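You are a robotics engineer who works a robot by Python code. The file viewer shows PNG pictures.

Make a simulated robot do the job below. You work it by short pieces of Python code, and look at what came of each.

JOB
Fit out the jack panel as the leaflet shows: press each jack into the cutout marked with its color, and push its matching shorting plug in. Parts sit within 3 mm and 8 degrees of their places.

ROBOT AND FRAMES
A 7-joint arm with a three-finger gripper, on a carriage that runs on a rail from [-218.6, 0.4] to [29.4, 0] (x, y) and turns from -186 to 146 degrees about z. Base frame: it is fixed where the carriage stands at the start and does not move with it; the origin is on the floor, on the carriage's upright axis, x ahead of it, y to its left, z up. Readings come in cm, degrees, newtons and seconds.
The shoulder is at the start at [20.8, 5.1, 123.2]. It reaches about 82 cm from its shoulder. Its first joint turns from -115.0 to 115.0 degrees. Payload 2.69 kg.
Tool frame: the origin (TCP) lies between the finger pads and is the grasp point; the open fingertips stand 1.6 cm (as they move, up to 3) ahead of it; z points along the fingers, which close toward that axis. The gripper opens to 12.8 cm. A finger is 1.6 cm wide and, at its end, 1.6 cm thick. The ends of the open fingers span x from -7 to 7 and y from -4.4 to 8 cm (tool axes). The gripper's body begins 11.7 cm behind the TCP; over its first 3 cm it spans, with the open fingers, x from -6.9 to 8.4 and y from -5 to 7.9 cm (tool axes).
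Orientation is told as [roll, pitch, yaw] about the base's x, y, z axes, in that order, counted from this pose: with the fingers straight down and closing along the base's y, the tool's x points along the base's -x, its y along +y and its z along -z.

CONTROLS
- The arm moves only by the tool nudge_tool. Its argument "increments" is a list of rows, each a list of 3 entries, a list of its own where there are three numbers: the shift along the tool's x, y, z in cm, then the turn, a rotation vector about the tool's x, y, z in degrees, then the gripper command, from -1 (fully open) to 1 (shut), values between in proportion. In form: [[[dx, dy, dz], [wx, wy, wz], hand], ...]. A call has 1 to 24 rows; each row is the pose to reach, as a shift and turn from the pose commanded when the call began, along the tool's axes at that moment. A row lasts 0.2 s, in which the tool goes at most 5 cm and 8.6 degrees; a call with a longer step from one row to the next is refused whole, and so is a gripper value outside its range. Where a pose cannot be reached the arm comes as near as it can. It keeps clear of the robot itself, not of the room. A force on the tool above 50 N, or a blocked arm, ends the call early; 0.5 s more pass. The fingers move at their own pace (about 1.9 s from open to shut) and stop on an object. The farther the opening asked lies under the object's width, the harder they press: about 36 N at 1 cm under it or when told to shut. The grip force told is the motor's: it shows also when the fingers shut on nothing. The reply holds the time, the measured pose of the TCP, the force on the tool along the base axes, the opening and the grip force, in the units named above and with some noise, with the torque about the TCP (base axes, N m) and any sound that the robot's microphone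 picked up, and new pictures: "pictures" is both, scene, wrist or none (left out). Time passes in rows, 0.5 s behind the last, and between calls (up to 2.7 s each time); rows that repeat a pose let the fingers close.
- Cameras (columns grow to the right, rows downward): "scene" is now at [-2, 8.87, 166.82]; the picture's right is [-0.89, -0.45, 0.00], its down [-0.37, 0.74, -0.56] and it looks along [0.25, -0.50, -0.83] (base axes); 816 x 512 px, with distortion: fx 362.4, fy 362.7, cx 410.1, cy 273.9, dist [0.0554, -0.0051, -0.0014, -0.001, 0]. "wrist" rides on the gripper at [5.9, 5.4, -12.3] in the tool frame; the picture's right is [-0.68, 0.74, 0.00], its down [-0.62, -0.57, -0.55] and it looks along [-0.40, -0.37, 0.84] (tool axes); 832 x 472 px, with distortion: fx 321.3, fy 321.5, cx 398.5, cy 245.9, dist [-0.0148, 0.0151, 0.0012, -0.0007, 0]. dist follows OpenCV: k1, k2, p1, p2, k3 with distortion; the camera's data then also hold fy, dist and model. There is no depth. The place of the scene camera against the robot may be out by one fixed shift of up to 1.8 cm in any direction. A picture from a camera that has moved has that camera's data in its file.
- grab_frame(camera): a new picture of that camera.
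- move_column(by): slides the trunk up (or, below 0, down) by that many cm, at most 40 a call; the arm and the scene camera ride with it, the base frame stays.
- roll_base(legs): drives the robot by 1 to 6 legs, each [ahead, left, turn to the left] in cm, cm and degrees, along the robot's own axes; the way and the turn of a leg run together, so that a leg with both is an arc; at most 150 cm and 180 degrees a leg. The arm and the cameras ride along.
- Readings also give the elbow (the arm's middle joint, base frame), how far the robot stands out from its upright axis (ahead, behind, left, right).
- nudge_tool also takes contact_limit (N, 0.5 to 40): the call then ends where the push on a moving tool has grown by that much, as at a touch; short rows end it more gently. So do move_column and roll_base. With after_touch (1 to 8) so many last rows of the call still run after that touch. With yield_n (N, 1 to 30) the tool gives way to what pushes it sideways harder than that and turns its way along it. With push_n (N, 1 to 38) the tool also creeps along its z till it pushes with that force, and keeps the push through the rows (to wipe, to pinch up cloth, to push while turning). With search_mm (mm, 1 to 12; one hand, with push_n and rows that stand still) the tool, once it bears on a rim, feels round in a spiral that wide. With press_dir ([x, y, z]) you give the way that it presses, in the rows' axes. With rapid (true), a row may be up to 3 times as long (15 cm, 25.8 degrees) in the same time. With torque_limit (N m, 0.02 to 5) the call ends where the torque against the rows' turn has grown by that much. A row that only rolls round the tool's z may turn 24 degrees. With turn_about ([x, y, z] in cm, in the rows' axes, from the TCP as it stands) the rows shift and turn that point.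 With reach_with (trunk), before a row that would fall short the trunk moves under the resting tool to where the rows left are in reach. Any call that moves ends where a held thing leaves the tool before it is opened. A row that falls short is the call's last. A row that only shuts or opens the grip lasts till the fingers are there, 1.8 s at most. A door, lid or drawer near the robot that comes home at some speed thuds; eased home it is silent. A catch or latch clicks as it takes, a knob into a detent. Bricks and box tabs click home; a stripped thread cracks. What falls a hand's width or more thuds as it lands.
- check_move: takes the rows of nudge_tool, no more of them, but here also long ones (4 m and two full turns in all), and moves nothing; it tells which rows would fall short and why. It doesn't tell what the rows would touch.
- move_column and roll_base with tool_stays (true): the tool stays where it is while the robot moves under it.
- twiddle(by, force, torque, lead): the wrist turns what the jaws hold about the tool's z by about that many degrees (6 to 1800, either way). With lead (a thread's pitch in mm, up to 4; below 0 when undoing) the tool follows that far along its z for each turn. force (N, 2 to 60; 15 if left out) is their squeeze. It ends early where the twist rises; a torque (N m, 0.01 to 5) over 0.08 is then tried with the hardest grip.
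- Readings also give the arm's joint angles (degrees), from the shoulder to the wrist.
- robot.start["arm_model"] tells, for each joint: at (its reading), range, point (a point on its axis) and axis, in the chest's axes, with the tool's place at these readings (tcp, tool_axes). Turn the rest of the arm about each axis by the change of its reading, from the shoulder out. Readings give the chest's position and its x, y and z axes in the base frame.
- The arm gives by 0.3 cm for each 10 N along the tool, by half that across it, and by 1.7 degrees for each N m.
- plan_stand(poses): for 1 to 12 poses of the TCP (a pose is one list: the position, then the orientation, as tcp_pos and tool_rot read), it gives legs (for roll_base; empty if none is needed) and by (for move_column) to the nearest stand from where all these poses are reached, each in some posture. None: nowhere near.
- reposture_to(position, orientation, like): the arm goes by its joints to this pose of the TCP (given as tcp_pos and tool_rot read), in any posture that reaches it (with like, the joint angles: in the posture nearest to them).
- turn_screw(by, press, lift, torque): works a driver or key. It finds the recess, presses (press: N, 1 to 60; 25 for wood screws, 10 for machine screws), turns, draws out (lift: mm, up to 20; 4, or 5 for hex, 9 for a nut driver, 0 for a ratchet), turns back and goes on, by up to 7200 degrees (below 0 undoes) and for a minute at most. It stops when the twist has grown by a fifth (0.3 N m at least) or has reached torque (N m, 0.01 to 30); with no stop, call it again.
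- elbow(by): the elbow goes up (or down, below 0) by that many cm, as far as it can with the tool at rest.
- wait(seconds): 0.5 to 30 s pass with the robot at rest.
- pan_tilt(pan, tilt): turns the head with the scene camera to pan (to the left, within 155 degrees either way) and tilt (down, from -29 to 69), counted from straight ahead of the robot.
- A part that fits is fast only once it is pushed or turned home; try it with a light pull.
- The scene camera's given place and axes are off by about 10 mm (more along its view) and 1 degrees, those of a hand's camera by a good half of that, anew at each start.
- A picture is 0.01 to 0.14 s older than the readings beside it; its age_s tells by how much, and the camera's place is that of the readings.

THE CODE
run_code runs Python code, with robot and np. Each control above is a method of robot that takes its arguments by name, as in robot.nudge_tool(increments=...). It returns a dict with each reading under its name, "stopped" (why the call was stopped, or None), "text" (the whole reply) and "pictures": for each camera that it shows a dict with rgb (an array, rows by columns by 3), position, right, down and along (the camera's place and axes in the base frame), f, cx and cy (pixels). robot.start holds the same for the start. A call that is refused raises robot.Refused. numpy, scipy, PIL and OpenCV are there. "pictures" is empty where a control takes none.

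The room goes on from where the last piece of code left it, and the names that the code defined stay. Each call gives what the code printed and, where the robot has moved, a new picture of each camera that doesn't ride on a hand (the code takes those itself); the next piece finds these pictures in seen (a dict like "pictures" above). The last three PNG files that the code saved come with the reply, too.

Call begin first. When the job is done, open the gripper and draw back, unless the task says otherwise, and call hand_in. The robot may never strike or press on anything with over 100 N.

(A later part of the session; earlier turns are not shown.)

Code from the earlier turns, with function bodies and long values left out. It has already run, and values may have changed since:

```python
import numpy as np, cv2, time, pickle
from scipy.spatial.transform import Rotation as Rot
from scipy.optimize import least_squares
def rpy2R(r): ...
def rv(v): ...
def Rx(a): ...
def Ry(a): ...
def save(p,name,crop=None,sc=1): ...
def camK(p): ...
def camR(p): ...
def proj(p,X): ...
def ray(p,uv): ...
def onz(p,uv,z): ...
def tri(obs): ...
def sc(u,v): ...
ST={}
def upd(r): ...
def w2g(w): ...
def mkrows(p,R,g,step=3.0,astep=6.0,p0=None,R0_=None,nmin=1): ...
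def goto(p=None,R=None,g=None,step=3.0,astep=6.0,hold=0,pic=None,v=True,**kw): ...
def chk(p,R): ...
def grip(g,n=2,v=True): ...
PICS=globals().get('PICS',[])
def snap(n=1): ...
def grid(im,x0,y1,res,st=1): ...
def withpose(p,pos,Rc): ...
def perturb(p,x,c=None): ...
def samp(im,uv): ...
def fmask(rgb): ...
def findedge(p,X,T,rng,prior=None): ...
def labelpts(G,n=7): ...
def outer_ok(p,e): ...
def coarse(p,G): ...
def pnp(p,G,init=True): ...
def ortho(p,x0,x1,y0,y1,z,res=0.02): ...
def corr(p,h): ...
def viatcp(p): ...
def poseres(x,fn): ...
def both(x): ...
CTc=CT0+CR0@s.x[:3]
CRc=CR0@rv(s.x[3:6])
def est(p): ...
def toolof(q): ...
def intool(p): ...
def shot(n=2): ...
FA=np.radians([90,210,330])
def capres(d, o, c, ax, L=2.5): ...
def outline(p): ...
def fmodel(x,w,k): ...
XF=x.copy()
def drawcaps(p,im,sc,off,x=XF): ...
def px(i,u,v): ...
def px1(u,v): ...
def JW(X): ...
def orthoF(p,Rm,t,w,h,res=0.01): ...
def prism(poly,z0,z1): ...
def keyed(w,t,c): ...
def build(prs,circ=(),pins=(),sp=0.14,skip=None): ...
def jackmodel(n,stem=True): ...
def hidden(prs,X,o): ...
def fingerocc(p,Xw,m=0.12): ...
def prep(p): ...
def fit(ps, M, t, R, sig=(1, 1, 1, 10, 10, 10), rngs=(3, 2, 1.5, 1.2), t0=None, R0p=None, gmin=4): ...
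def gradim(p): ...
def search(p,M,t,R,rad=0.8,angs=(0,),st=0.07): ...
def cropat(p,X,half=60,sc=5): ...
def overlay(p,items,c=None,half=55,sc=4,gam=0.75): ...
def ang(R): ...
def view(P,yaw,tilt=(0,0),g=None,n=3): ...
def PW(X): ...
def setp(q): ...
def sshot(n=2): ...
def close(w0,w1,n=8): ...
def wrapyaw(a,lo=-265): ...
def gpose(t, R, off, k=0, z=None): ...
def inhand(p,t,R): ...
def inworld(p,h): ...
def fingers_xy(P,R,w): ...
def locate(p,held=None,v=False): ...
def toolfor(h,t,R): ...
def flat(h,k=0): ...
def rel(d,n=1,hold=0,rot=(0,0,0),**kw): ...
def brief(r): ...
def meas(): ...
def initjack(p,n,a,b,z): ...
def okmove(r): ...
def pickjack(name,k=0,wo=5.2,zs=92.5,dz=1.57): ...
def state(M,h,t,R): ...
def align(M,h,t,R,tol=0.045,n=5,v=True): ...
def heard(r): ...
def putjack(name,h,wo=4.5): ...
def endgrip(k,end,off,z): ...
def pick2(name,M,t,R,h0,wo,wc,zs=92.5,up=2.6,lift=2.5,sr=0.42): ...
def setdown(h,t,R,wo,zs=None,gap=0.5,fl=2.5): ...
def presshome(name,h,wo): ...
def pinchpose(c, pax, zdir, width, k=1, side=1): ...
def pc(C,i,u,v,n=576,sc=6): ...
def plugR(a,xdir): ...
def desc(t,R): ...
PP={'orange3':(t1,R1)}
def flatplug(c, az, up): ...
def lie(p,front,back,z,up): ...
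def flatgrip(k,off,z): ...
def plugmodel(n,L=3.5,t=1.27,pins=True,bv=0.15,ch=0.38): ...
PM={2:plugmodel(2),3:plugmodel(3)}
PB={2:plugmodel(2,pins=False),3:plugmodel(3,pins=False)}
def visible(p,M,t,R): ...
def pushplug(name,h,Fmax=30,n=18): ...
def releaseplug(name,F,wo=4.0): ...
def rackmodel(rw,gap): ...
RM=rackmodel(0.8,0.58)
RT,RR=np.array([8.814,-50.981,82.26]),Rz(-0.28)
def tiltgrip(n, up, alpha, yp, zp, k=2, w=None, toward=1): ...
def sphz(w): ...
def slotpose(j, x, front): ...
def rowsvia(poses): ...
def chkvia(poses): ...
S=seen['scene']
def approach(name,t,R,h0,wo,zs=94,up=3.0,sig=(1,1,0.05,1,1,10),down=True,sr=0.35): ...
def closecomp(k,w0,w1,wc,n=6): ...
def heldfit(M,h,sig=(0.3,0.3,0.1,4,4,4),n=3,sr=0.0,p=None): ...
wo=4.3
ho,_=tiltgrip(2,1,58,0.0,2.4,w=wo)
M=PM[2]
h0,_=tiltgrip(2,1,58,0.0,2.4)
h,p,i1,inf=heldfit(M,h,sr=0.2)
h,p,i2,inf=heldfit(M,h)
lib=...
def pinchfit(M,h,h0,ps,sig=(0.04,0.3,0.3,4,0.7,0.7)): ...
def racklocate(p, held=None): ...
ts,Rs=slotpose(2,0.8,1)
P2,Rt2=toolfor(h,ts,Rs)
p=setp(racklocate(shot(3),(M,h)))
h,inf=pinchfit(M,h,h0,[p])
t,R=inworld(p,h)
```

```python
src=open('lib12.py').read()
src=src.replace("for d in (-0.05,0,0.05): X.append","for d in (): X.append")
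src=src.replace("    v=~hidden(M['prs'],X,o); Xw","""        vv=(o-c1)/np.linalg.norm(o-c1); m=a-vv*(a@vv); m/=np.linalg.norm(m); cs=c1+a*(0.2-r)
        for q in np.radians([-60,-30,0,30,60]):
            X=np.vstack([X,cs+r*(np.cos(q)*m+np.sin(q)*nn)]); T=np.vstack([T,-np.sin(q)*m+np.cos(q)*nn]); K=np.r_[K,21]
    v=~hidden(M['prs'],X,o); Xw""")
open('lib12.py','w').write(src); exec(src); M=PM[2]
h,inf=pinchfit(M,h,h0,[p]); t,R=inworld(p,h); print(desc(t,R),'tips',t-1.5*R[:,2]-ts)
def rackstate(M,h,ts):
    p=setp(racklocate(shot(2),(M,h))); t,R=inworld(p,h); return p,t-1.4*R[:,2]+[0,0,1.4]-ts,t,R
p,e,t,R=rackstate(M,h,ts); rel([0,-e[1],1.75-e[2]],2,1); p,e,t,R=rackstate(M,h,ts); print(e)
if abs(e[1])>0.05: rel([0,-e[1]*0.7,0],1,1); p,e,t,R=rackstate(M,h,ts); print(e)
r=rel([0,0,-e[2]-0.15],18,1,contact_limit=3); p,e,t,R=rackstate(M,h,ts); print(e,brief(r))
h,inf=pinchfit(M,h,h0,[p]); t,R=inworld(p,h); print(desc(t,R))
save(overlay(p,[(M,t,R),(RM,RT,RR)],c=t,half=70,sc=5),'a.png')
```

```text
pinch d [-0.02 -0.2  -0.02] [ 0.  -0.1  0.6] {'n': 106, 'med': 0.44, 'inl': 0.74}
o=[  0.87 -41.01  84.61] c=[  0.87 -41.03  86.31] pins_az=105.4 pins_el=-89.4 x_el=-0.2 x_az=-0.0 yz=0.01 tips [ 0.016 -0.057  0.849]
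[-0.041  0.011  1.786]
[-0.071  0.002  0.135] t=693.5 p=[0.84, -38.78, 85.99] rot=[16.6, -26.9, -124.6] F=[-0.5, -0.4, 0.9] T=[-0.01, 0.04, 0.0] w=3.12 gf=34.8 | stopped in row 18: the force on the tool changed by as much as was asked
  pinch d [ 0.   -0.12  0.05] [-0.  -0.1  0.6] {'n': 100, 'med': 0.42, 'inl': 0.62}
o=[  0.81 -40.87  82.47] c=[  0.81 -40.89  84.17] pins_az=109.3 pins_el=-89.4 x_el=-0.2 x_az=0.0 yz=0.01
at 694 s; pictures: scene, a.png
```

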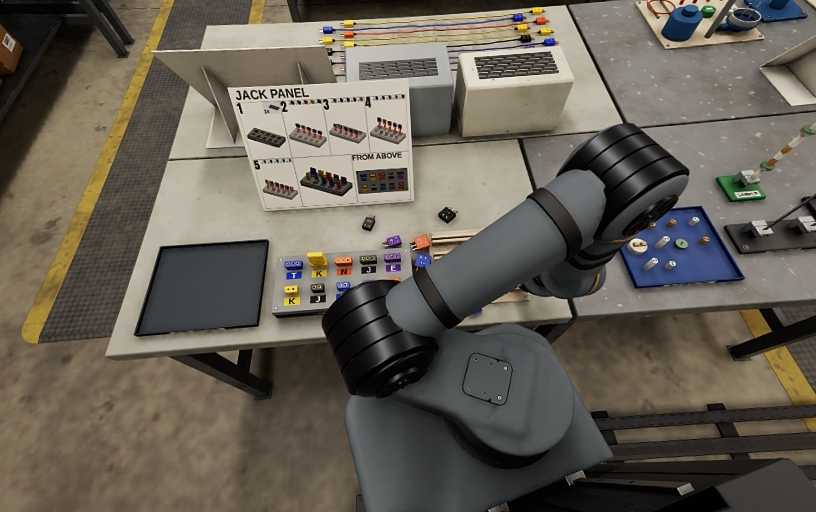

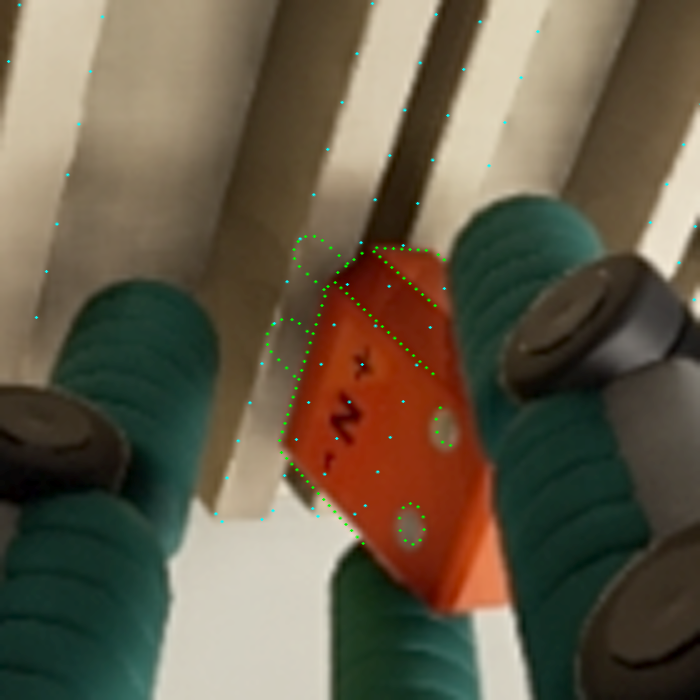

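```python
def letgo(k,w,lift=0.12):
    u=np.array([np.cos(FA[k]),np.sin(FA[k]),0]); up=ST['R'].T@np.array([0,0,lift]); b=np.array([0,0,-1.])
    rows=[[up.tolist(),[0,0,0],w2g(w-0.5)],[up.tolist(),[0,0,0],w2g(w+0.35)],[up.tolist(),[0,0,0],w2g(w+0.35)],[(up-0.25*u).tolist(),[0,0,0],w2g(w+0.35)],[(up-0.35*u).tolist(),[0,0,0],w2g(w+1.0)],[(up-0.35*u).tolist(),[0,0,0],w2g(w+1.0)]]
    ST['g']=w2g(w+1.0); r=upd(robot.nudge_tool(increments=rows)); print('  open',r['grip_width'],r.get('mean force'))
    okmove(rel(-ST['R'][:,2]*2.0+[0,0,1.5],5,1,contact_limit=4))
letgo(2,3.12); p=setp(racklocate(shot(3))); t,R,inf=fit([p],PB[2],np.r_[t[0],ts[1:]],Rs,sig=(0.5,0.1,0.03,2,2,4)); print(desc(t,R),inf); STAND={'orange2':(t,R)}
save(overlay(p,[(PB[2],t,R)],c=t+[0,0,1],half=60,sc=5),'a.png')
okmove(goto(ST['p']+[0,0,6],v=False))
okmove(goto([10,-55,96],rpy2R([0,0,-100]),astep=4,v=False)); print(ST['r']['joint angles'])
```

```text
open 4.1 None
o=[  0.74 -41.04  82.26] c=[  0.73 -41.07  83.96] pins_az=80.0 pins_el=-88.9 x_el=0.2 x_az=-0.2 yz=0.02 {'n': 174, 'med': 0.2, 'inl': 0.82}
[12.0, 15.5, 37.9, 115.0, -7.6, 31.2, -10.8]
at 700 s; pictures: scene, a.png
```

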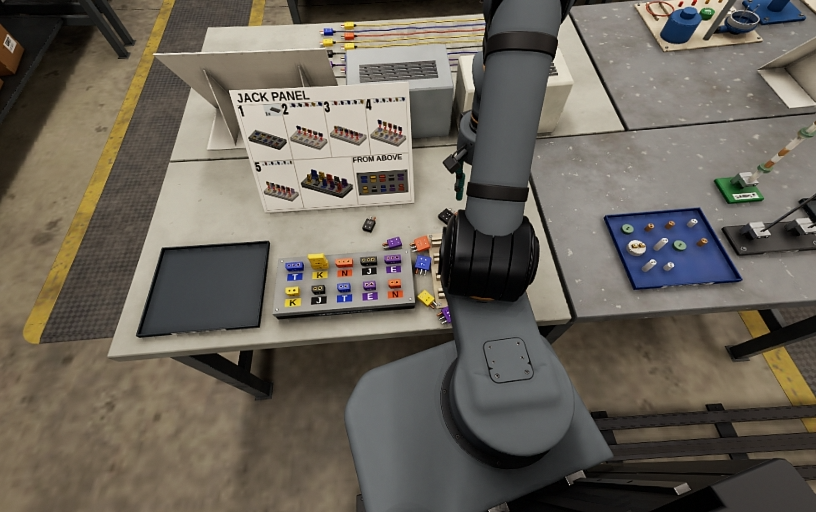

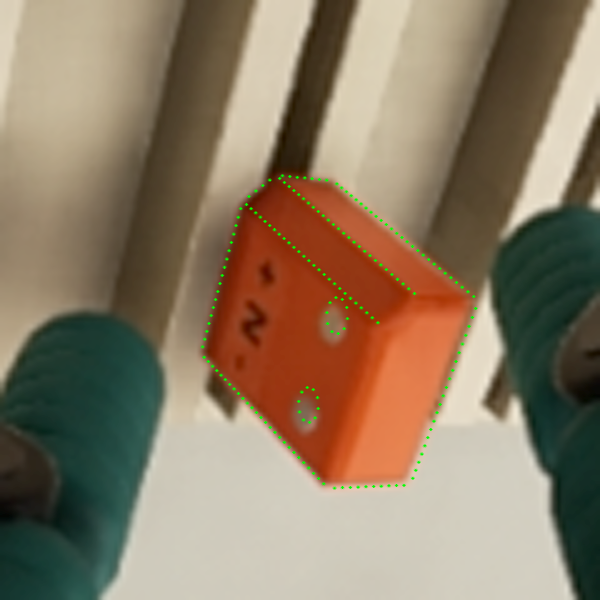

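```python
def sphz(w): return 2.48+0.052*(w-3)-0.019*(w-3)**2
src=open('lib12.py').read().replace("sy*(t/2+0.01)","sy*(t/2+0.05)"); open('lib12.py','w').write(src); exec(src)
def level(t,R):
    az=np.degrees(np.arctan2(-R[1,2],-R[0,2])); return flatplug(np.r_[(t+1.75*R[:,2])[:2],80.635],az,np.sign(R[2,1]))
name='black3'; t,R=level(*PP[name]); wo=5.6; ho,_=tiltgrip(3,-1,55,0.05,2.2,w=wo); h0,w=tiltgrip(3,-1,55,0.2,2.2)
P,Rt=toolfor(ho,t,R); ts,Rs=slotpose(0,9,1); P2,Rt2=toolfor(h0,ts,Rs); print(P,Rt[:,2],P2,Rt2[:,2])
okmove(goto([14,-57,94],rpy2R([0,0,5]),g=w2g(wo),v=False))
print(chkvia([(P+[0,0,9],Rt),(P,Rt),(P+[0,0,8],Rt),(P2+[0,0,6],Rt2),(P2,Rt2)]))
p=sshot(3); t,R,_=search(p,PM[3],t,R,rad=0.5,angs=range(-6,7,2)); t,R,inf=fit([p],PM[3],t,R,sig=(1,1,0.02,0.1,0.1,10)); print(desc(t,R),inf)
p,t,R,ims=approach(name,t,R,ho,wo,zs=90,up=2.0,sig=(1,1,0.02,0.1,0.1,10)); print(ST['r']['joint angles'])
```

```text
[ 15.224 -58.672  83.586] [-0.619 -0.536 -0.574] [  8.986 -53.854  85.66 ] [ 0.003  0.574 -0.819]
(10, 'would fall short: row 9, 10 (row 9: joint 7 at its end (1 is at the shoulder); short by 0.6 cm and 8.0 degrees; another posture of the arm reaches the last pose; with reach_with the robot looks for a place from which the rows are in reach)')
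o=[ 12.9  -60.75  80.63] c=[ 14.21 -59.67  80.63] pins_az=-140.4 pins_el=0.0 x_el=-0.0 x_az=-50.4 yz=-1.00 {'n': 208, 'med': 0.25, 'inl': 0.84}
black3 o=[ 12.88 -60.76  80.63] c=[ 14.18 -59.67  80.63] pins_az=-139.8 pins_el=0.0 x_el=-0.0 x_az=-49.8 yz=-1.00 {'n': 111, 'med': 0.14, 'inl': 0.79}
  touched off [ 0.056 -0.185 -0.352] o=[ 12.82 -60.7   80.61] c=[ 14.13 -59.62  80.6 ] pins_az=-140.4 pins_el=0.0 x_el=-0.0 x_az=-50.4 yz=-1.00 {'n': 143, 'med': 0.33, 'inl': 0.82}
[11.7, -31.6, 82.0, 111.3, -123.0, 67.6, 27.3]
at 710 s; pictures: scene, a.png
```

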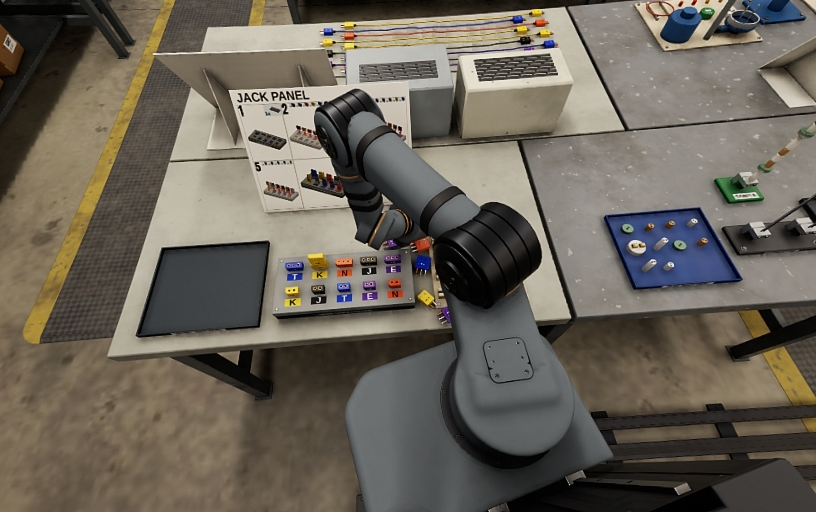

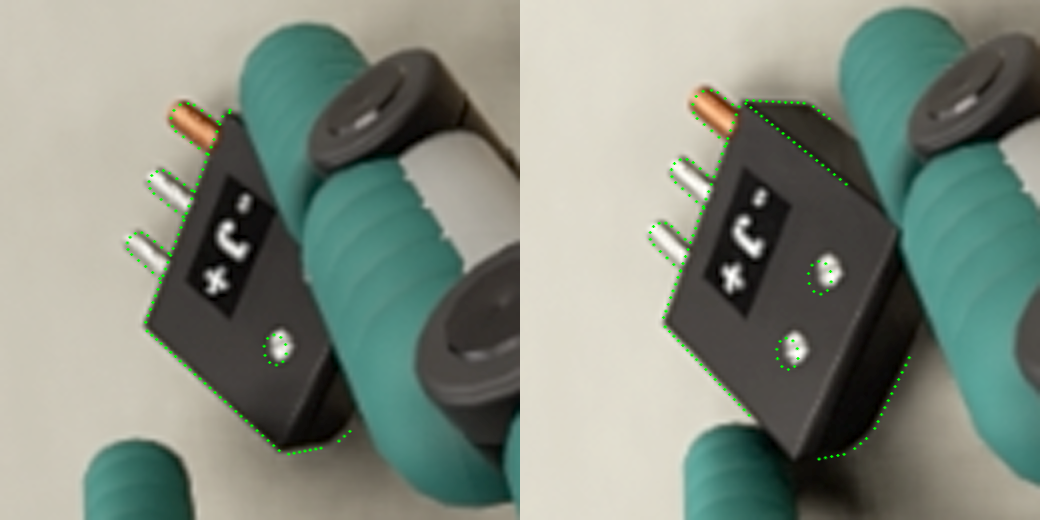

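```python
def ftmean(n=8):
    F=[];T=[]
    for i in range(n):
        r=upd(robot.wait(seconds=0.5)); F.append(r['mean force']); T.append(r['ft_torque'])
    return np.mean(F,0),np.mean(T,0)
F0,T0=ftmean(); print(F0,T0)
r=rel([0,0,-0.2],2,1); F,T=ftmean(); print(F,T,'contact offset xy',-T[1]/F[2]*100,T[0]/F[2]*100)
rel([0,0,0.2],1,1); p=sshot(3)
print('tips',[ (ST['p']+ST['R']@fmodel(XF,p['w'],k)[0]).round(2) for k in range(3)],ST['p'])
save(p,'a.png',sc=1.8)
```

```text
[0.194 0.121 0.299] [ 0.     0.004 -0.011]
[ 0.041 -0.52   5.399] [-0.019  0.08  -0.022] contact offset xy -1.4818244964112064 -0.3473026163463765
tips [array([ 12.43, -56.82,  80.93]), array([ 16.44, -61.56,  80.95]), array([ 12.09, -61.15,  85.37])] [ 15.242 -58.531  83.87 ]
at 720 s; pictures: scene, a.png
```

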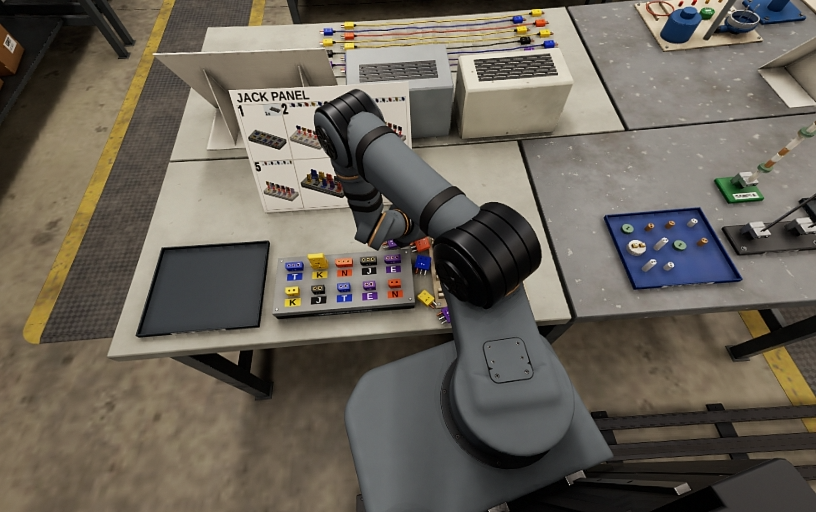

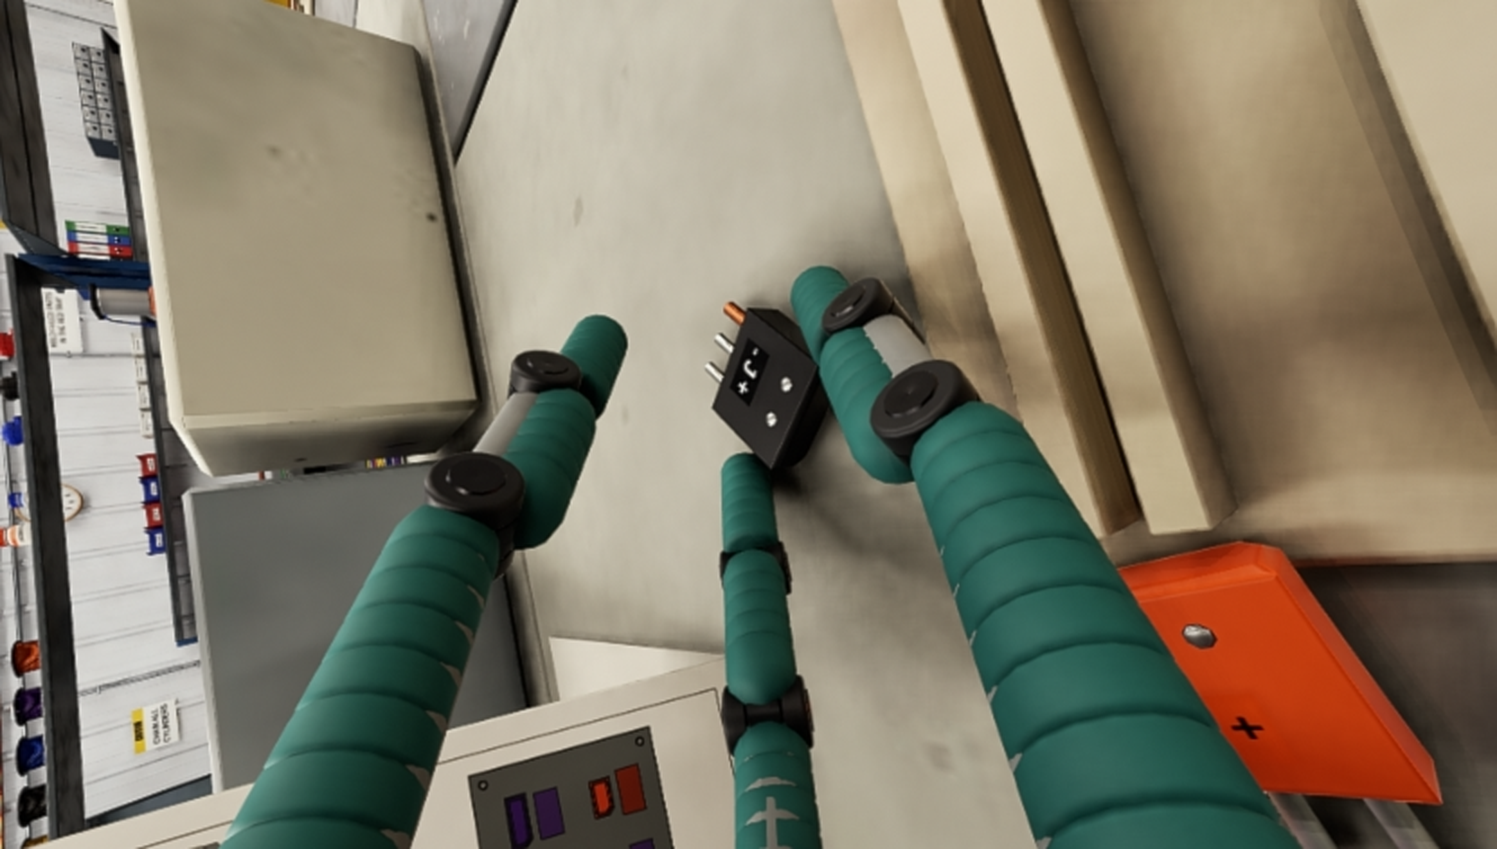

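```python
P,Rt=ST['p'].copy(),ST['R'].copy()
for al in (55,):
  for x in (6,9,12,15):
    P2,Rt2=toolfor(h0,*slotpose(0,x,1)); print(x,chkvia([(P+[0,0,8],Rt),(P2+[0,0,6],Rt2),(P2,Rt2)]))
AM=robot.start['arm_model']
def fk(q):
    R=np.eye(3); t=np.zeros(3); pts=[]
    for i in range(7):
        a=np.array(AM['axis'][i]); a/=np.linalg.norm(a); c=np.array(AM['point'][i]); pts.append(R@c+t); Ri=rv(a*(q[i]-AM['at'][i])); t=t+R@(c-Ri@c); R=R@Ri
    return R@np.array(AM['tcp'])+t,R@np.array(AM['tool_axes']).T,np.array(pts)
def chest(): r=ST['r']; return np.array(r['chest position']),np.array(r['chest axes']).T
def ik(P,R,q0,w=0.002):
    c,C=chest(); Pl=C.T@(P-c); Rl=C.T@R; rg=np.array(AM['range'])
    def f(q):
        p,Rq,_=fk(q); return np.r_[p-Pl,Rot.from_matrix(Rq@Rl.T).as_rotvec(degrees=True)*0.3,(q-q0)*w]
    s=least_squares(f,np.clip(q0,rg[:,0]+1,rg[:,1]-1),bounds=(rg[:,0],rg[:,1])); return s.x.round(1),round(float(np.linalg.norm(s.fun[:6])),2)
c,C=chest(); p_,R_,pts=fk(ST['r']['joint angles']); print(C@p_+c,ST['p'])
for k in (2,0):
    for x in (5,12):
        P2,Rt2=toolfor(tiltgrip(3,-1,55,0.2,2.2,k=k)[0],*slotpose(0,x,1))
        for j1 in (0,30): print(k,x,ik(P2,Rt2,np.array([j1,20-j1,45,80,-20,80,-150 if k==2 else 80.])))
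```

```text
6 (7, 'would fall short: row 6, 7 (row 6: joint 7 at its end (1 is at the shoulder); short by 1.0 cm and 10.0 degrees; another posture of the arm reaches the last pose; with reach_with the robot looks for a place from which the rows are in reach)')
9 (7, 'would fall short: row 6, 7 (row 6: joint 7 at its end (1 is at the shoulder); short by 0.6 cm and 8.0 degrees; another posture of the arm reaches the last pose; with reach_with the robot looks for a place from which the rows are in reach)')
12 (7, 'would fall short: row 6, 7 (row 6: joint 7 at its end (1 is at the shoulder); short by 0.3 cm and 6.0 degrees; another posture of the arm reaches the last pose; with reach_with the robot looks for a place from which the rows are in reach)')
15 (7, 'would fall short: row 6, 7 (row 6: joint 7 at its end (1 is at the shoulder); short by 0.3 cm and 5.0 degrees; another posture of the arm reaches the last pose; with reach_with the robot looks for a place from which the rows are in reach)')
[ 15.327 -58.553  83.774] [ 15.242 -58.531  83.87 ]
2 5 (array([  40.4,  -21.9,   78.8,   59.1,  -29.8,   85. , -172. ]), 2.38)
2 5 (array([  40.4,  -22. ,   78.8,   59.1,  -29.8,   85. , -172. ]), 2.38)
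2 12 (array([  35.8,  -23.2,   80.9,   55.1,  -26.9,   90.2, -172. ]), 1.45)
2 12 (array([  35.9,  -23.3,   80.9,   55. ,  -26.9,   90.2, -172. ]), 1.45)
0 5 (array([ 20.8,   5.7,  88.7,  38.3, -40.1, 105.9,  47.4]), 0.01)
0 5 (array([ 28.1,  -3.8,  88.6,  38.7, -38.7, 105.9,  49.2]), 0.01)
0 12 (array([ 13.6,   7.1,  85.6,  45.9, -34.2, 100.4,  54.8]), 0.01)
0 12 (array([ 23.7,  -6.2,  85.5,  46.1, -32.4, 100.4,  57.2]), 0.01)
at 720 s; pictures: scene
```

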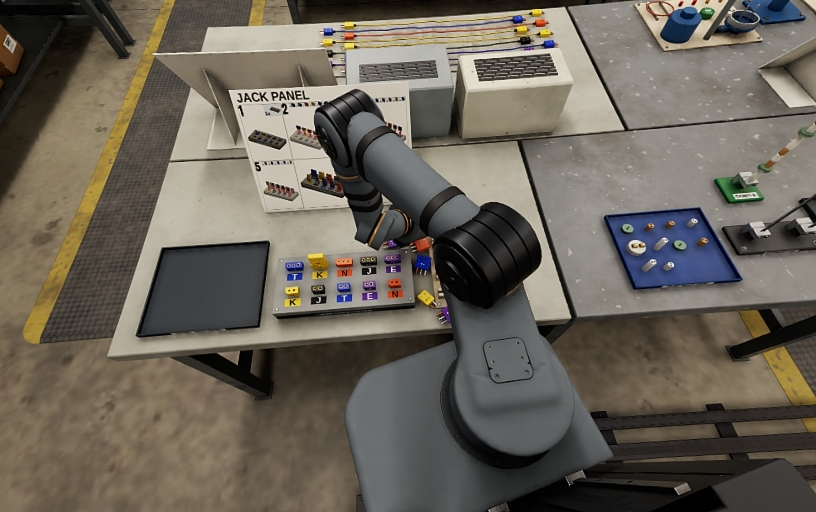

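```python
def grab(name,t,R,ho,h0,wo,w,k=2,lift=3.0,rise=0.07):
    M=PM[int(name[-1])]; rel([0,0,rise],1,0); p=sshot(2); t,R,inf=fit([p],M,t,R,sig=(1,1,0.03,0.1,0.1,10)); h=inhand(p,t,R)
    u=np.array([np.cos(FA[k]),np.sin(FA[k]),0]); r=closecomp(k,wo,w,w-1.2,n=3)
    h=(h[0]-(u*(w-wo)/4-np.array([0,0,sphz(w)-sphz(wo)])),h[1])
    okmove(rel([0,0,lift],7,1)); p=sshot(3); t,R,_=search(p,M,*inworld(p,h),rad=0.21,angs=(-2,0,2)); h=inhand(p,t,R)
    h,inf=pinchfit(M,h,h0,[p]); t,R=inworld(p,h); print('  ',desc(t,R),ST['r']['grip_width'])
    save(overlay(p,[(M,t,R)],c=t+R[:,2]*1.2,half=60,sc=5),'b.png'); assert inf['inl']>0.55 and ST['r']['grip_width']>w-0.5
    return h
h=grab(name,t,R,ho,h0,wo,w)
okmove(goto(ST['p']+[0,0,8],v=False))
hd=np.radians(ST['r']['robot x, y, heading'][2]); r=upd(robot.roll_base(legs=[[-12*np.cos(hd),12*np.sin(hd),0]])); print(brief(r),r['robot x, y, heading'])
ts,Rs=slotpose(0,10,1); P2,Rt2=toolfor(h,ts,Rs); print(chkvia([(P2+[0,0,7],Rt2),(P2,Rt2)]))
```

```text
closed 4.42 35.2 [0.15, -0.01, 0.38]
  pinch d [ 0.02  0.24 -0.04] [-1.6 -0.  -0.5] {'n': 123, 'med': 0.19, 'inl': 0.78}
   o=[ 12.85 -60.68  83.41] c=[ 14.15 -59.58  83.36] pins_az=-139.7 pins_el=1.7 x_el=0.8 x_az=-49.6 yz=-1.00 4.42
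t=726.4 p=[3.45, -58.4, 94.64] rot=[-36.0, 44.9, -5.0] F=[0.0, 0.1, -0.3] T=[0.03, -0.04, 0.03] w=4.42 gf=34.8 [2.86, 0.09, -75.3]
(6, 'would fall short: row 5, 6 (row 5: joint 7 at its end (1 is at the shoulder); short by 0.3 cm and 4.0 degrees; another posture of the arm reaches the last pose; with reach_with the robot looks for a place from which the rows are in reach)')
at 726 s; pictures: scene, b.png
```

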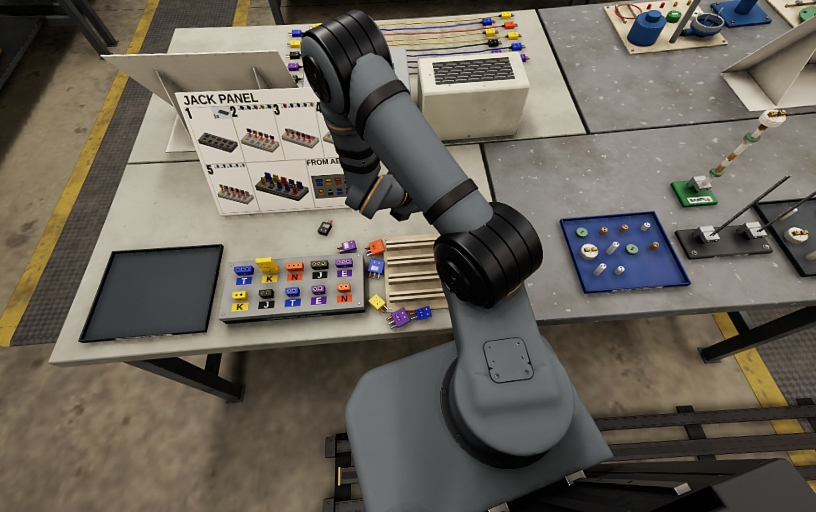

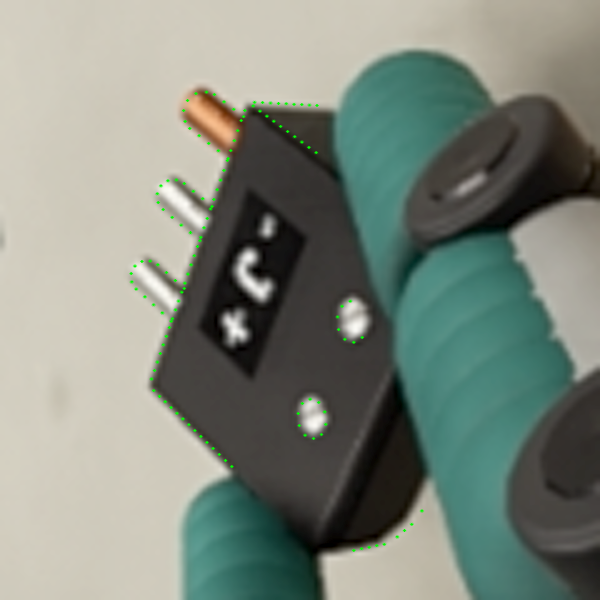

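```python
def ik2(P,R,q0,dx=0,dz=0,w=0.002,wide=True):
    c,C=chest(); c=c+[dx,0,dz]; Pl=C.T@(P-c); Rl=C.T@R; rg=np.array(AM['range']).copy()
    if wide: rg[6]=[-300,300]
    def f(q):
        p,Rq,_=fk(q); return np.r_[p-Pl,Rot.from_matrix(Rq@Rl.T).as_rotvec(degrees=True)*0.3,(q-q0)*w]
    s=least_squares(f,np.clip(q0,rg[:,0]+1,rg[:,1]-1),bounds=(rg[:,0],rg[:,1])); return s.x.round(0),round(float(np.linalg.norm(s.fun[:6])),2)
print(ST['r']['joint angles'],ST['r']['trunk travel left (down, up)'])
for dx in (0,-10):
    for dz in (-10,0,8):
        print(dx,dz,[ik2(P2,Rt2,np.array([j1,-j1,70,50,-30,90,-170.]),dx,dz) for j1 in (0,40)])
for x in (10,14,17):
    Pq,Rq=toolfor(h,*slotpose(0,x,1)); print(x,chkvia([(Pq+[0,0,7],Rq),(Pq,Rq)]))
```

```text
[12.1, -32.5, 59.6, 128.0, -118.5, 65.8, 21.6] [-84.4, 14.6]
0 -10 [(array([   9.,    2.,   72.,   53.,  -34.,  112., -183.]), 0.0), (array([  28.,  -24.,   75.,   45.,  -34.,  118., -181.]), 0.0)]
0 0 [(array([   9.,    1.,   91.,   35.,  -33.,  110., -182.]), 0.0), (array([  21.,  -14.,   93.,   31.,  -33.,  114., -181.]), 0.01)]
0 8 [(array([  10.,    0.,  107.,   16.,  -33.,  110., -182.]), 1.08), (array([  10.,   -0.,  107.,   16.,  -33.,  110., -182.]), 1.08)]
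-10 -10 [(array([   2.,   -1.,   78.,   39.,  -34.,  122., -180.]), 0.0), (array([  14.,  -16.,   80.,   34.,  -35.,  127., -179.]), 0.01)]
-10 0 [(array([   1.,   -0.,   99.,   16.,  -36.,  124., -181.]), 0.4), (array([   2.,   -0.,   99.,   16.,  -36.,  124., -181.]), 0.4)]
-10 8 [(array([   1.,    0.,  107.,   16.,  -26.,  107., -173.]), 1.84), (array([   2.,   -0.,  107.,   16.,  -26.,  107., -173.]), 1.84)]
10 (6, 'would fall short: row 5, 6 (row 5: joint 7 at its end (1 is at the shoulder); short by 0.3 cm and 4.0 degrees; another posture of the arm reaches the last pose; with reach_with the robot looks for a place from which the rows are in reach)')
14 (6, 'would fall short: row 5, 6 (row 5: joint 7 at its end (1 is at the shoulder); short by 0.3 cm and 3.0 degrees; another posture of the arm reaches the last pose; with reach_with the robot looks for a place from which the rows are in reach)')
17 (6, 'would fall short: row 5, 6 (row 5: joint 7 at its end (1 is at the shoulder); short by 0.4 cm and 3.0 degrees; the last pose is in reach with the trunk moved by -5.0 cm; with reach_with the robot looks for a place from which the rows are in reach)')
at 726 s; pictures: scene
```

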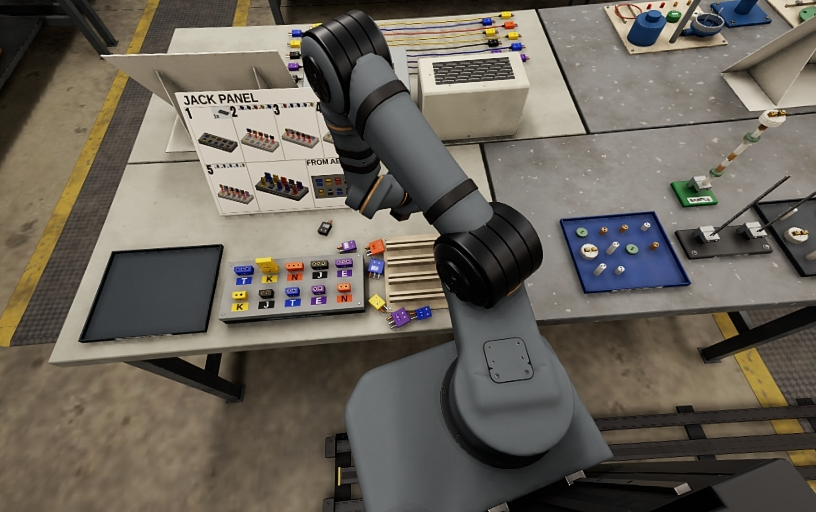

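```python
for dx in (0,10):
  for az in (-30,-50,-70):
    t_,R_=flatplug([8,-60,80.635],az,-1); Pq,Rq=toolfor(tiltgrip(3,-1,55,0.2,2.2,k=0)[0],t_,R_)
    q=np.array([20,0,40,110,-8,30,110.]); out=[]
    Pv=Pq+[0,0,8]; Rv=rpy2R([0,0,az-90]); w_=Rot.from_matrix(Rv.T@Rq).as_rotvec()
    for s_ in np.linspace(0,1,12): q,e=ik2(Pv,Rv@Rot.from_rotvec(w_*s_).as_matrix(),q,dx); out.append(q)
    print(dx,az,out[0],ik2(Pq,Rq,q,dx))
for dz in (-10,-20): print([ik2(P2,Rt2,np.array([j1,-j1*1.3,70,50,-30,90,-170.]),0,dz) for j1 in (40,80)])
```

```text
0 -30 [ 24. -16.  50. 103.  -8.  32.  29.] (array([ 95., -77.,  87.,  75.,  88.,  57., -84.]), 0.0)
0 -50 [ 22. -13.  49. 104.  -8.  30.  49.] (array([109., -99.,  85.,  84., 125.,  54., -96.]), 0.0)
0 -70 [ 19. -11.  49. 105.  -8.  30.  69.] (array([ 76., -82.,  83., 115.,  26., -86., 115.]), 0.0)
10 -30 [ 32. -13.  51. 101.  -8.  33.  17.] (array([ 76., -38.,  85.,  83.,  72.,  64., -93.]), 0.0)
10 -50 [ 31. -11.  50. 103.  -8.  31.  37.] (array([109., -84.,  85.,  83., 107.,  56., -93.]), 0.0)
10 -70 [ 28.  -8.  49. 104.  -8.  30.  57.] (array([ 110.,  -96.,   83.,   97.,  144.,   64., -108.]), 0.0)
[(array([  30.,  -26.,   76.,   43.,  -35.,  120., -181.]), 0.0), (array([  36.,  -34.,   80.,   34.,  -38.,  128., -184.]), 0.01)]
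[(array([  27.,  -22.,   64.,   45.,  -45.,  136., -192.]), 0.0), (array([  33.,  -30.,   67.,   39.,  -49.,  143., -194.]), 0.01)]
at 726 s; pictures: none, as the robot has not moved
```

```python
t_,R_=flatplug([8,-60,80.635],-140,-1); Pq,Rq=toolfor(h,t_,R_)
okmove(goto(Pq+[0,0,8],Rq,v=False)); okmove(goto(Pq+[0,0,1.2],Rq,step=1.2,hold=1,v=False)); sshot(1); okmove(goto(Pq+[0,0,0.5],Rq,step=0.5,hold=1,v=False))
r=rel([0,0,-0.9],10,1,contact_limit=2.5); p=sshot(2); t,R=inworld(p,h); print(bool(r['stopped']),desc(t,R))
def letgoflat(k,w,wo):
    u=np.array([np.cos(FA[k]),np.sin(FA[k]),0]); up=ST['R'].T@np.array([0,0,0.08])
    rows=[[up.tolist(),[0,0,0],w2g(w-0.5)]]+[[(up+u*(x-w)/4).tolist(),[0,0,0],w2g(x0)] for x,x0 in ((w+0.45,w-0.5),(w+0.45,w+0.45),(wo,w+0.45),(wo,wo),(wo,wo))]
    ST['g']=w2g(wo); r=upd(robot.nudge_tool(increments=rows)); print('  open',r['grip_width'],r.get('mean force')); okmove(rel([0,0,3],4,0))
letgoflat(2,4.42,5.4)
okmove(goto(ST['p']+[0,0,5],v=False)); okmove(goto([8,-59,92],rpy2R([0,0,-40]),v=False)); print(ST['r']['joint angles'])
p=view([8,-59,89],-47,g=w2g(7)); t,R=level(t,R); t,R,_=search(p,PM[3],t,R,rad=0.5,angs=range(-6,7,2)); t,R,inf=fit([p],PM[3],t,R,sig=(1,1,0.02,0.1,0.1,10)); print(desc(t,R),inf); PP['black3']=(t,R)
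save(overlay(p,[(PM[3],t,R)],c=t+R[:,2],half=60,sc=4),'a.png')
```

```text
True o=[  6.53 -61.18  80.62] c=[  7.84 -60.08  80.61] pins_az=-140.1 pins_el=0.2 x_el=0.3 x_az=-50.1 yz=-1.00
  open 5.4 [0.06, -0.24, 0.07]
[14.9, -5.4, 48.2, 104.2, -8.5, 31.9, -52.5]
o=[  6.58 -61.21  80.62] c=[  7.91 -60.15  80.62] pins_az=-141.4 pins_el=0.0 x_el=-0.0 x_az=-51.4 yz=-1.00 {'n': 210, 'med': 0.35, 'inl': 0.75}
at 741 s; pictures: scene, a.png
```

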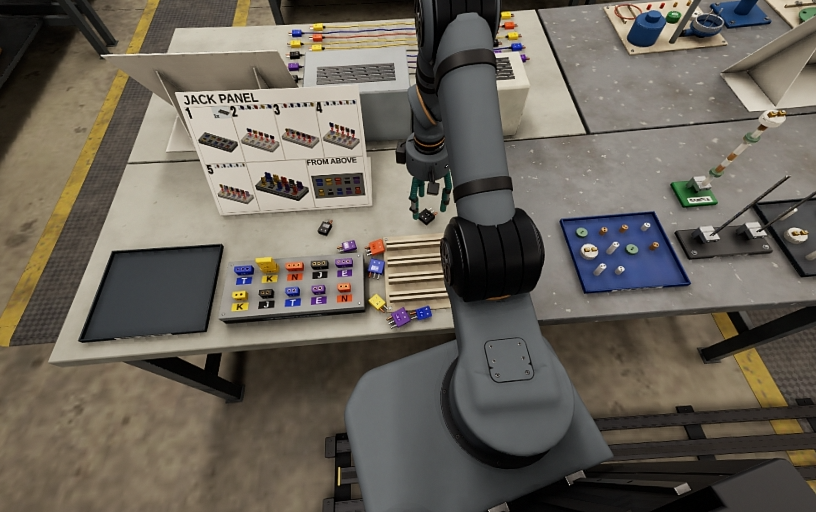

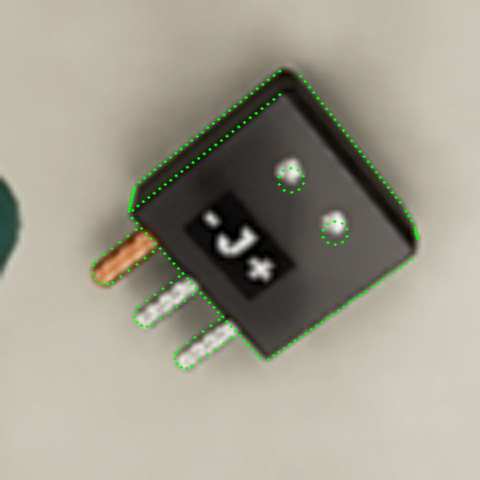

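```python
lib=r'''
def relocate(name,t,R,k=1,toward=1,yp=0.02,zp=1.6,gap=1.2,dest=(8,-60),az=-45,sig=(1,1,0.02,0.1,0.1,10),zs=91,alpha=0,upright=False):
    n=int(name[-1]); M=PM[n]; up=int(np.sign(R[2,1]))
    h0,w=tiltgrip(n,up,alpha,yp,zp,k,toward=toward); wo=w+gap; ho,_=tiltgrip(n,up,alpha,yp,zp,k,w=wo,toward=toward)
    p,t,R,ims=approach(name,t,R,ho,wo,zs=zs,up=2.6,sig=sig)
    d=toolfor(ho,t,R)[0]-ST['p']
    assert np.abs(d).max()<0.45, 'not down'
    if np.abs(d[:2]).max()>0.12: rel([d[0]*0.8,d[1]*0.8,0],1,1)
    h=grab(name,t,R,ho,h0,wo,w,k=k,rise=0.05)
    return h,w,wo
def laydown(name,h,w,wo,k,dest=(8,-60),az=-45,zs=91,up=-1):
    t_,R_=flatplug([*dest,80.635],az,up); Pq,Rq=toolfor(h,t_,R_)
    okmove(goto(np.r_[ST['p'][:2],max(zs,ST['p'][2])],v=False)); okmove(goto(np.r_[Pq[:2],zs],Rq,v=False)); okmove(goto(Pq+[0,0,1.3],Rq,step=1.5,hold=1,v=False)); sshot(1); okmove(goto(Pq+[0,0,0.5],Rq,step=0.5,hold=1,v=False))
    r=rel([0,0,-0.9],10,1,contact_limit=2.5); p=sshot(2); t,R=inworld(p,h); print('  laid',bool(r['stopped']),desc(t,R))
    letgoflat(k,w,wo); p=sshot(3); M=PM[int(name[-1])]
    t,R=level(t,R); t,R,_=search(p,M,t,R,rad=0.35,angs=range(-4,5,2)); t,R,inf=fit([p],M,t,R,sig=(1,1,0.02,0.1,0.1,10)); print('  ',desc(t,R),inf); PP[name]=(t,R)
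    save(overlay(p,[(M,t,R)],c=t+R[:,2],half=60,sc=4),'c.png')
def grab(name,t,R,ho,h0,wo,w,k=2,lift=3.0,rise=0.07):
    M=PM[int(name[-1])]; rel([0,0,rise],1,0); p=sshot(2); t,R,inf=fit([p],M,t,R,sig=(1,1,0.03,0.1,0.1,10)); h=inhand(p,t,R)
    u=np.array([np.cos(FA[k]),np.sin(FA[k]),0]); r=closecomp(k,wo,w,w-1.2,n=3 if wo-w>1.05 else 2 if wo-w>0.7 else 1)
    h=(h[0]-(u*(w-wo)/4-np.array([0,0,sphz(w)-sphz(wo)])),h[1])
    okmove(rel([0,0,lift],7,1)); p=sshot(3); t,R,_=search(p,M,*inworld(p,h),rad=0.21,angs=(-2,0,2)); h=inhand(p,t,R)
    h,inf=pinchfit(M,h,h0,[p]); t,R=inworld(p,h); print('  ',desc(t,R),ST['r']['grip_width'])
    save(overlay(p,[(M,t,R)],c=t+R[:,2]*1.2,half=60,sc=4),'b.png'); assert inf['inl']>0.55 and ST['r']['grip_width']>w-0.5
    return h
'''
open('lib16.py','w').write(lib); exec(lib)
h,w,wo=relocate('black3',*PP['black3'],zs=89); laydown('black3',h,w,wo,1,zs=88)
```

```text
black3 o=[  6.6  -61.28  80.6 ] c=[  7.91 -60.2   80.6 ] pins_az=-140.2 pins_el=0.0 x_el=-0.0 x_az=-50.2 yz=-1.00 {'n': 181, 'med': 0.29, 'inl': 0.78}
  free off [0.002 0.15  0.054] o=[  6.53 -61.24  80.57] c=[  7.85 -60.16  80.57] pins_az=-140.5 pins_el=0.0 x_el=0.0 x_az=-50.5 yz=-1.00 {'n': 180, 'med': 0.27, 'inl': 0.81}
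  closed 4.41 34.0 [0.32, 0.2, 0.33]
  pinch d [0.01 0.16 0.03] [-1.8 -0.   0.2] {'n': 151, 'med': 0.18, 'inl': 0.95}
   o=[  6.64 -61.24  83.38] c=[  7.95 -60.16  83.31] pins_az=-140.3 pins_el=2.1 x_el=0.0 x_az=-50.3 yz=-1.00 4.41
  laid True o=[  9.28 -61.24  80.46] c=[  8.07 -60.04  80.46] pins_az=-44.9 pins_el=0.1 x_el=0.0 x_az=45.1 yz=-1.00
  open 5.57 [0.05, 0.35, -0.2]
   o=[  9.14 -61.08  80.62] c=[  7.94 -59.88  80.62] pins_az=-45.1 pins_el=0.0 x_el=0.0 x_az=44.9 yz=-1.00 {'n': 180, 'med': 0.17, 'inl': 0.86}
at 764 s; pictures: scene, a.png, b.png, c.png
```

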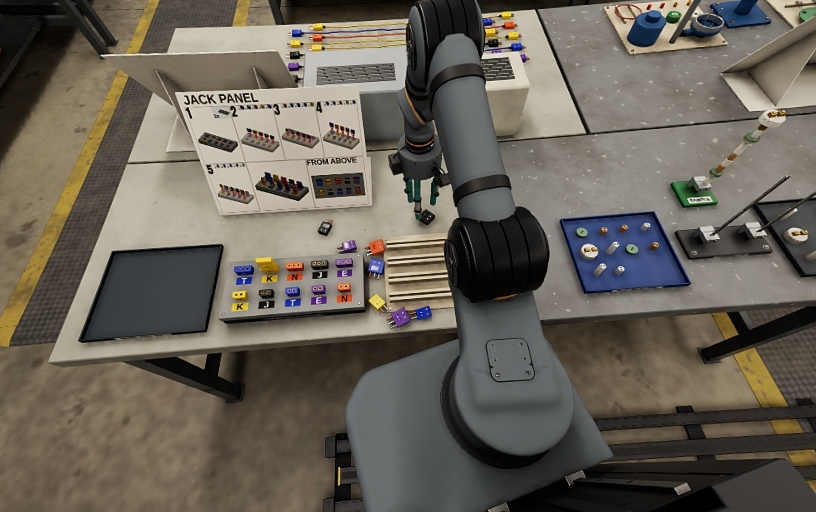

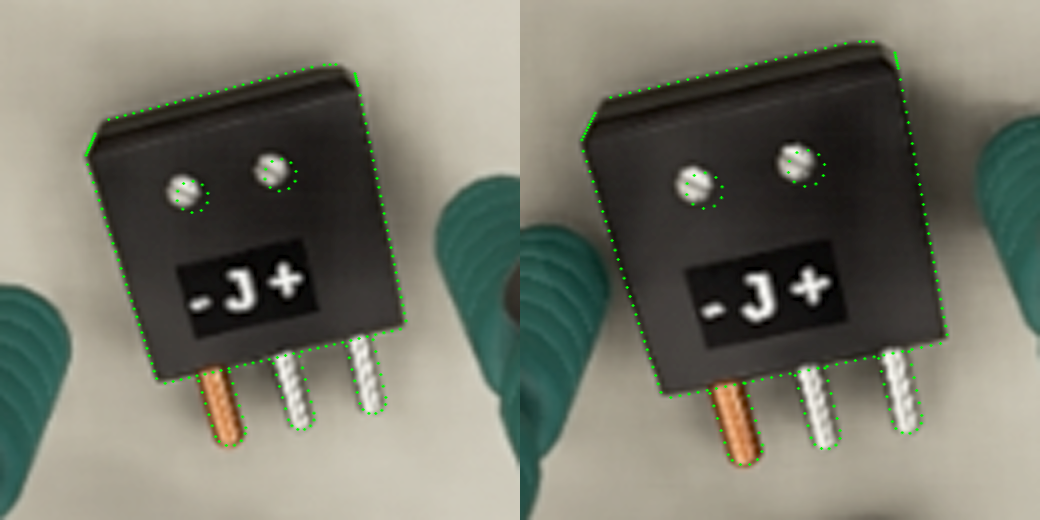

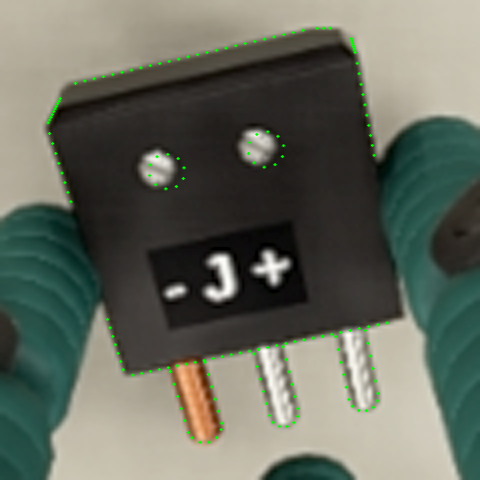

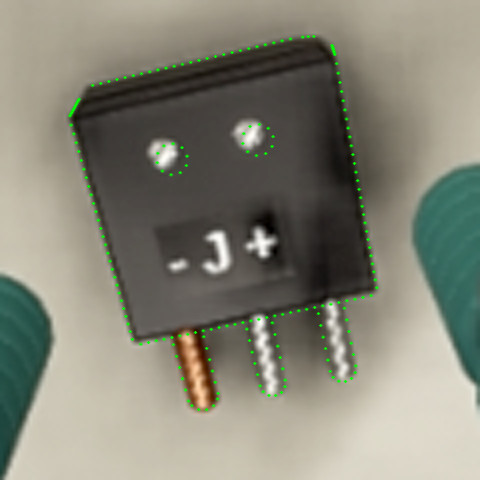

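```python
src=open('lib12.py').read().replace("sx*0.6+0.21*np.cos(q),sy*(t/2+0.05),2.52","sx*0.6-0.1+0.2*np.cos(q),sy*(t/2+0.03),2.55"); open('lib12.py','w').write(src); exec(src)
lib=r'''
def tiltpick(name,xs=6,check=True):
    n=int(name[-1]); t,R=PP[name]; h0,w=tiltgrip(n,-1,55,0.36,2.2,k=0); wo=w+1.15; ho,_=tiltgrip(n,-1,55,0.2,2.2,k=0,w=wo)
    P,Rt=toolfor(ho,t,R); az=np.degrees(np.arctan2(-R[1,2],-R[0,2]))
    okmove(goto(np.r_[ST['p'][:2],91],v=False)); okmove(goto(np.r_[P[:2],92],rpy2R([0,0,az-90]),g=w2g(wo),v=False))
    P2,Rt2=toolfor(h0,*slotpose(0,xs,1)); c=chkvia([(P+[0,0,7],Rt),(P,Rt),(P+[0,0,8],Rt),(P2+[0,0,6],Rt2),(P2,Rt2)]); print(c)
    assert 'every row' in c[1] or not check
    p,t,R,ims=approach(name,t,R,ho,wo,zs=90,up=2.0,sig=(1,1,0.02,0.1,0.1,10)); print(ST['r']['joint angles'])
    d=toolfor(ho,t,R)[0]-ST['p']; assert np.abs(d).max()<0.45
    if abs(d@R[:,0])>0.1: rel(R[:,0]*(d@R[:,0])*0.8+[0,0,0.03],1,1)
    return grab(name,t,R,ho,h0,wo,w,k=0,rise=0.05),h0,w
'''
open('lib17.py','w').write(lib); exec(lib)
h,h0,w=tiltpick('black3')
```

```text
(10, 'every row is in reach')
black3 o=[  9.08 -61.15  80.61] c=[  7.89 -59.95  80.61] pins_az=-45.3 pins_el=0.0 x_el=-0.0 x_az=44.7 yz=-1.00 {'n': 155, 'med': 0.29, 'inl': 0.84}
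  touched off [ 0.037 -0.115 -0.212] o=[  9.14 -61.23  80.58] c=[  7.93 -60.03  80.58] pins_az=-44.8 pins_el=0.1 x_el=0.0 x_az=45.2 yz=-1.00 {'n': 191, 'med': 0.22, 'inl': 0.91}
[-14.8, 72.9, 82.1, 99.4, 75.3, 64.5, -109.4]
  closed 4.24 34.7 [0.06, 0.01, -0.11]
  pinch d [-0.12  0.14 -0.1 ] [-1.5 -0.3 -0.2] {'n': 147, 'med': 0.23, 'inl': 0.93}
   o=[  9.   -61.42  83.46] c=[  7.8  -60.23  83.42] pins_az=-44.6 pins_el=1.4 x_el=0.2 x_az=45.4 yz=-1.00 4.24
at 791 s; pictures: scene, a.png, b.png
```

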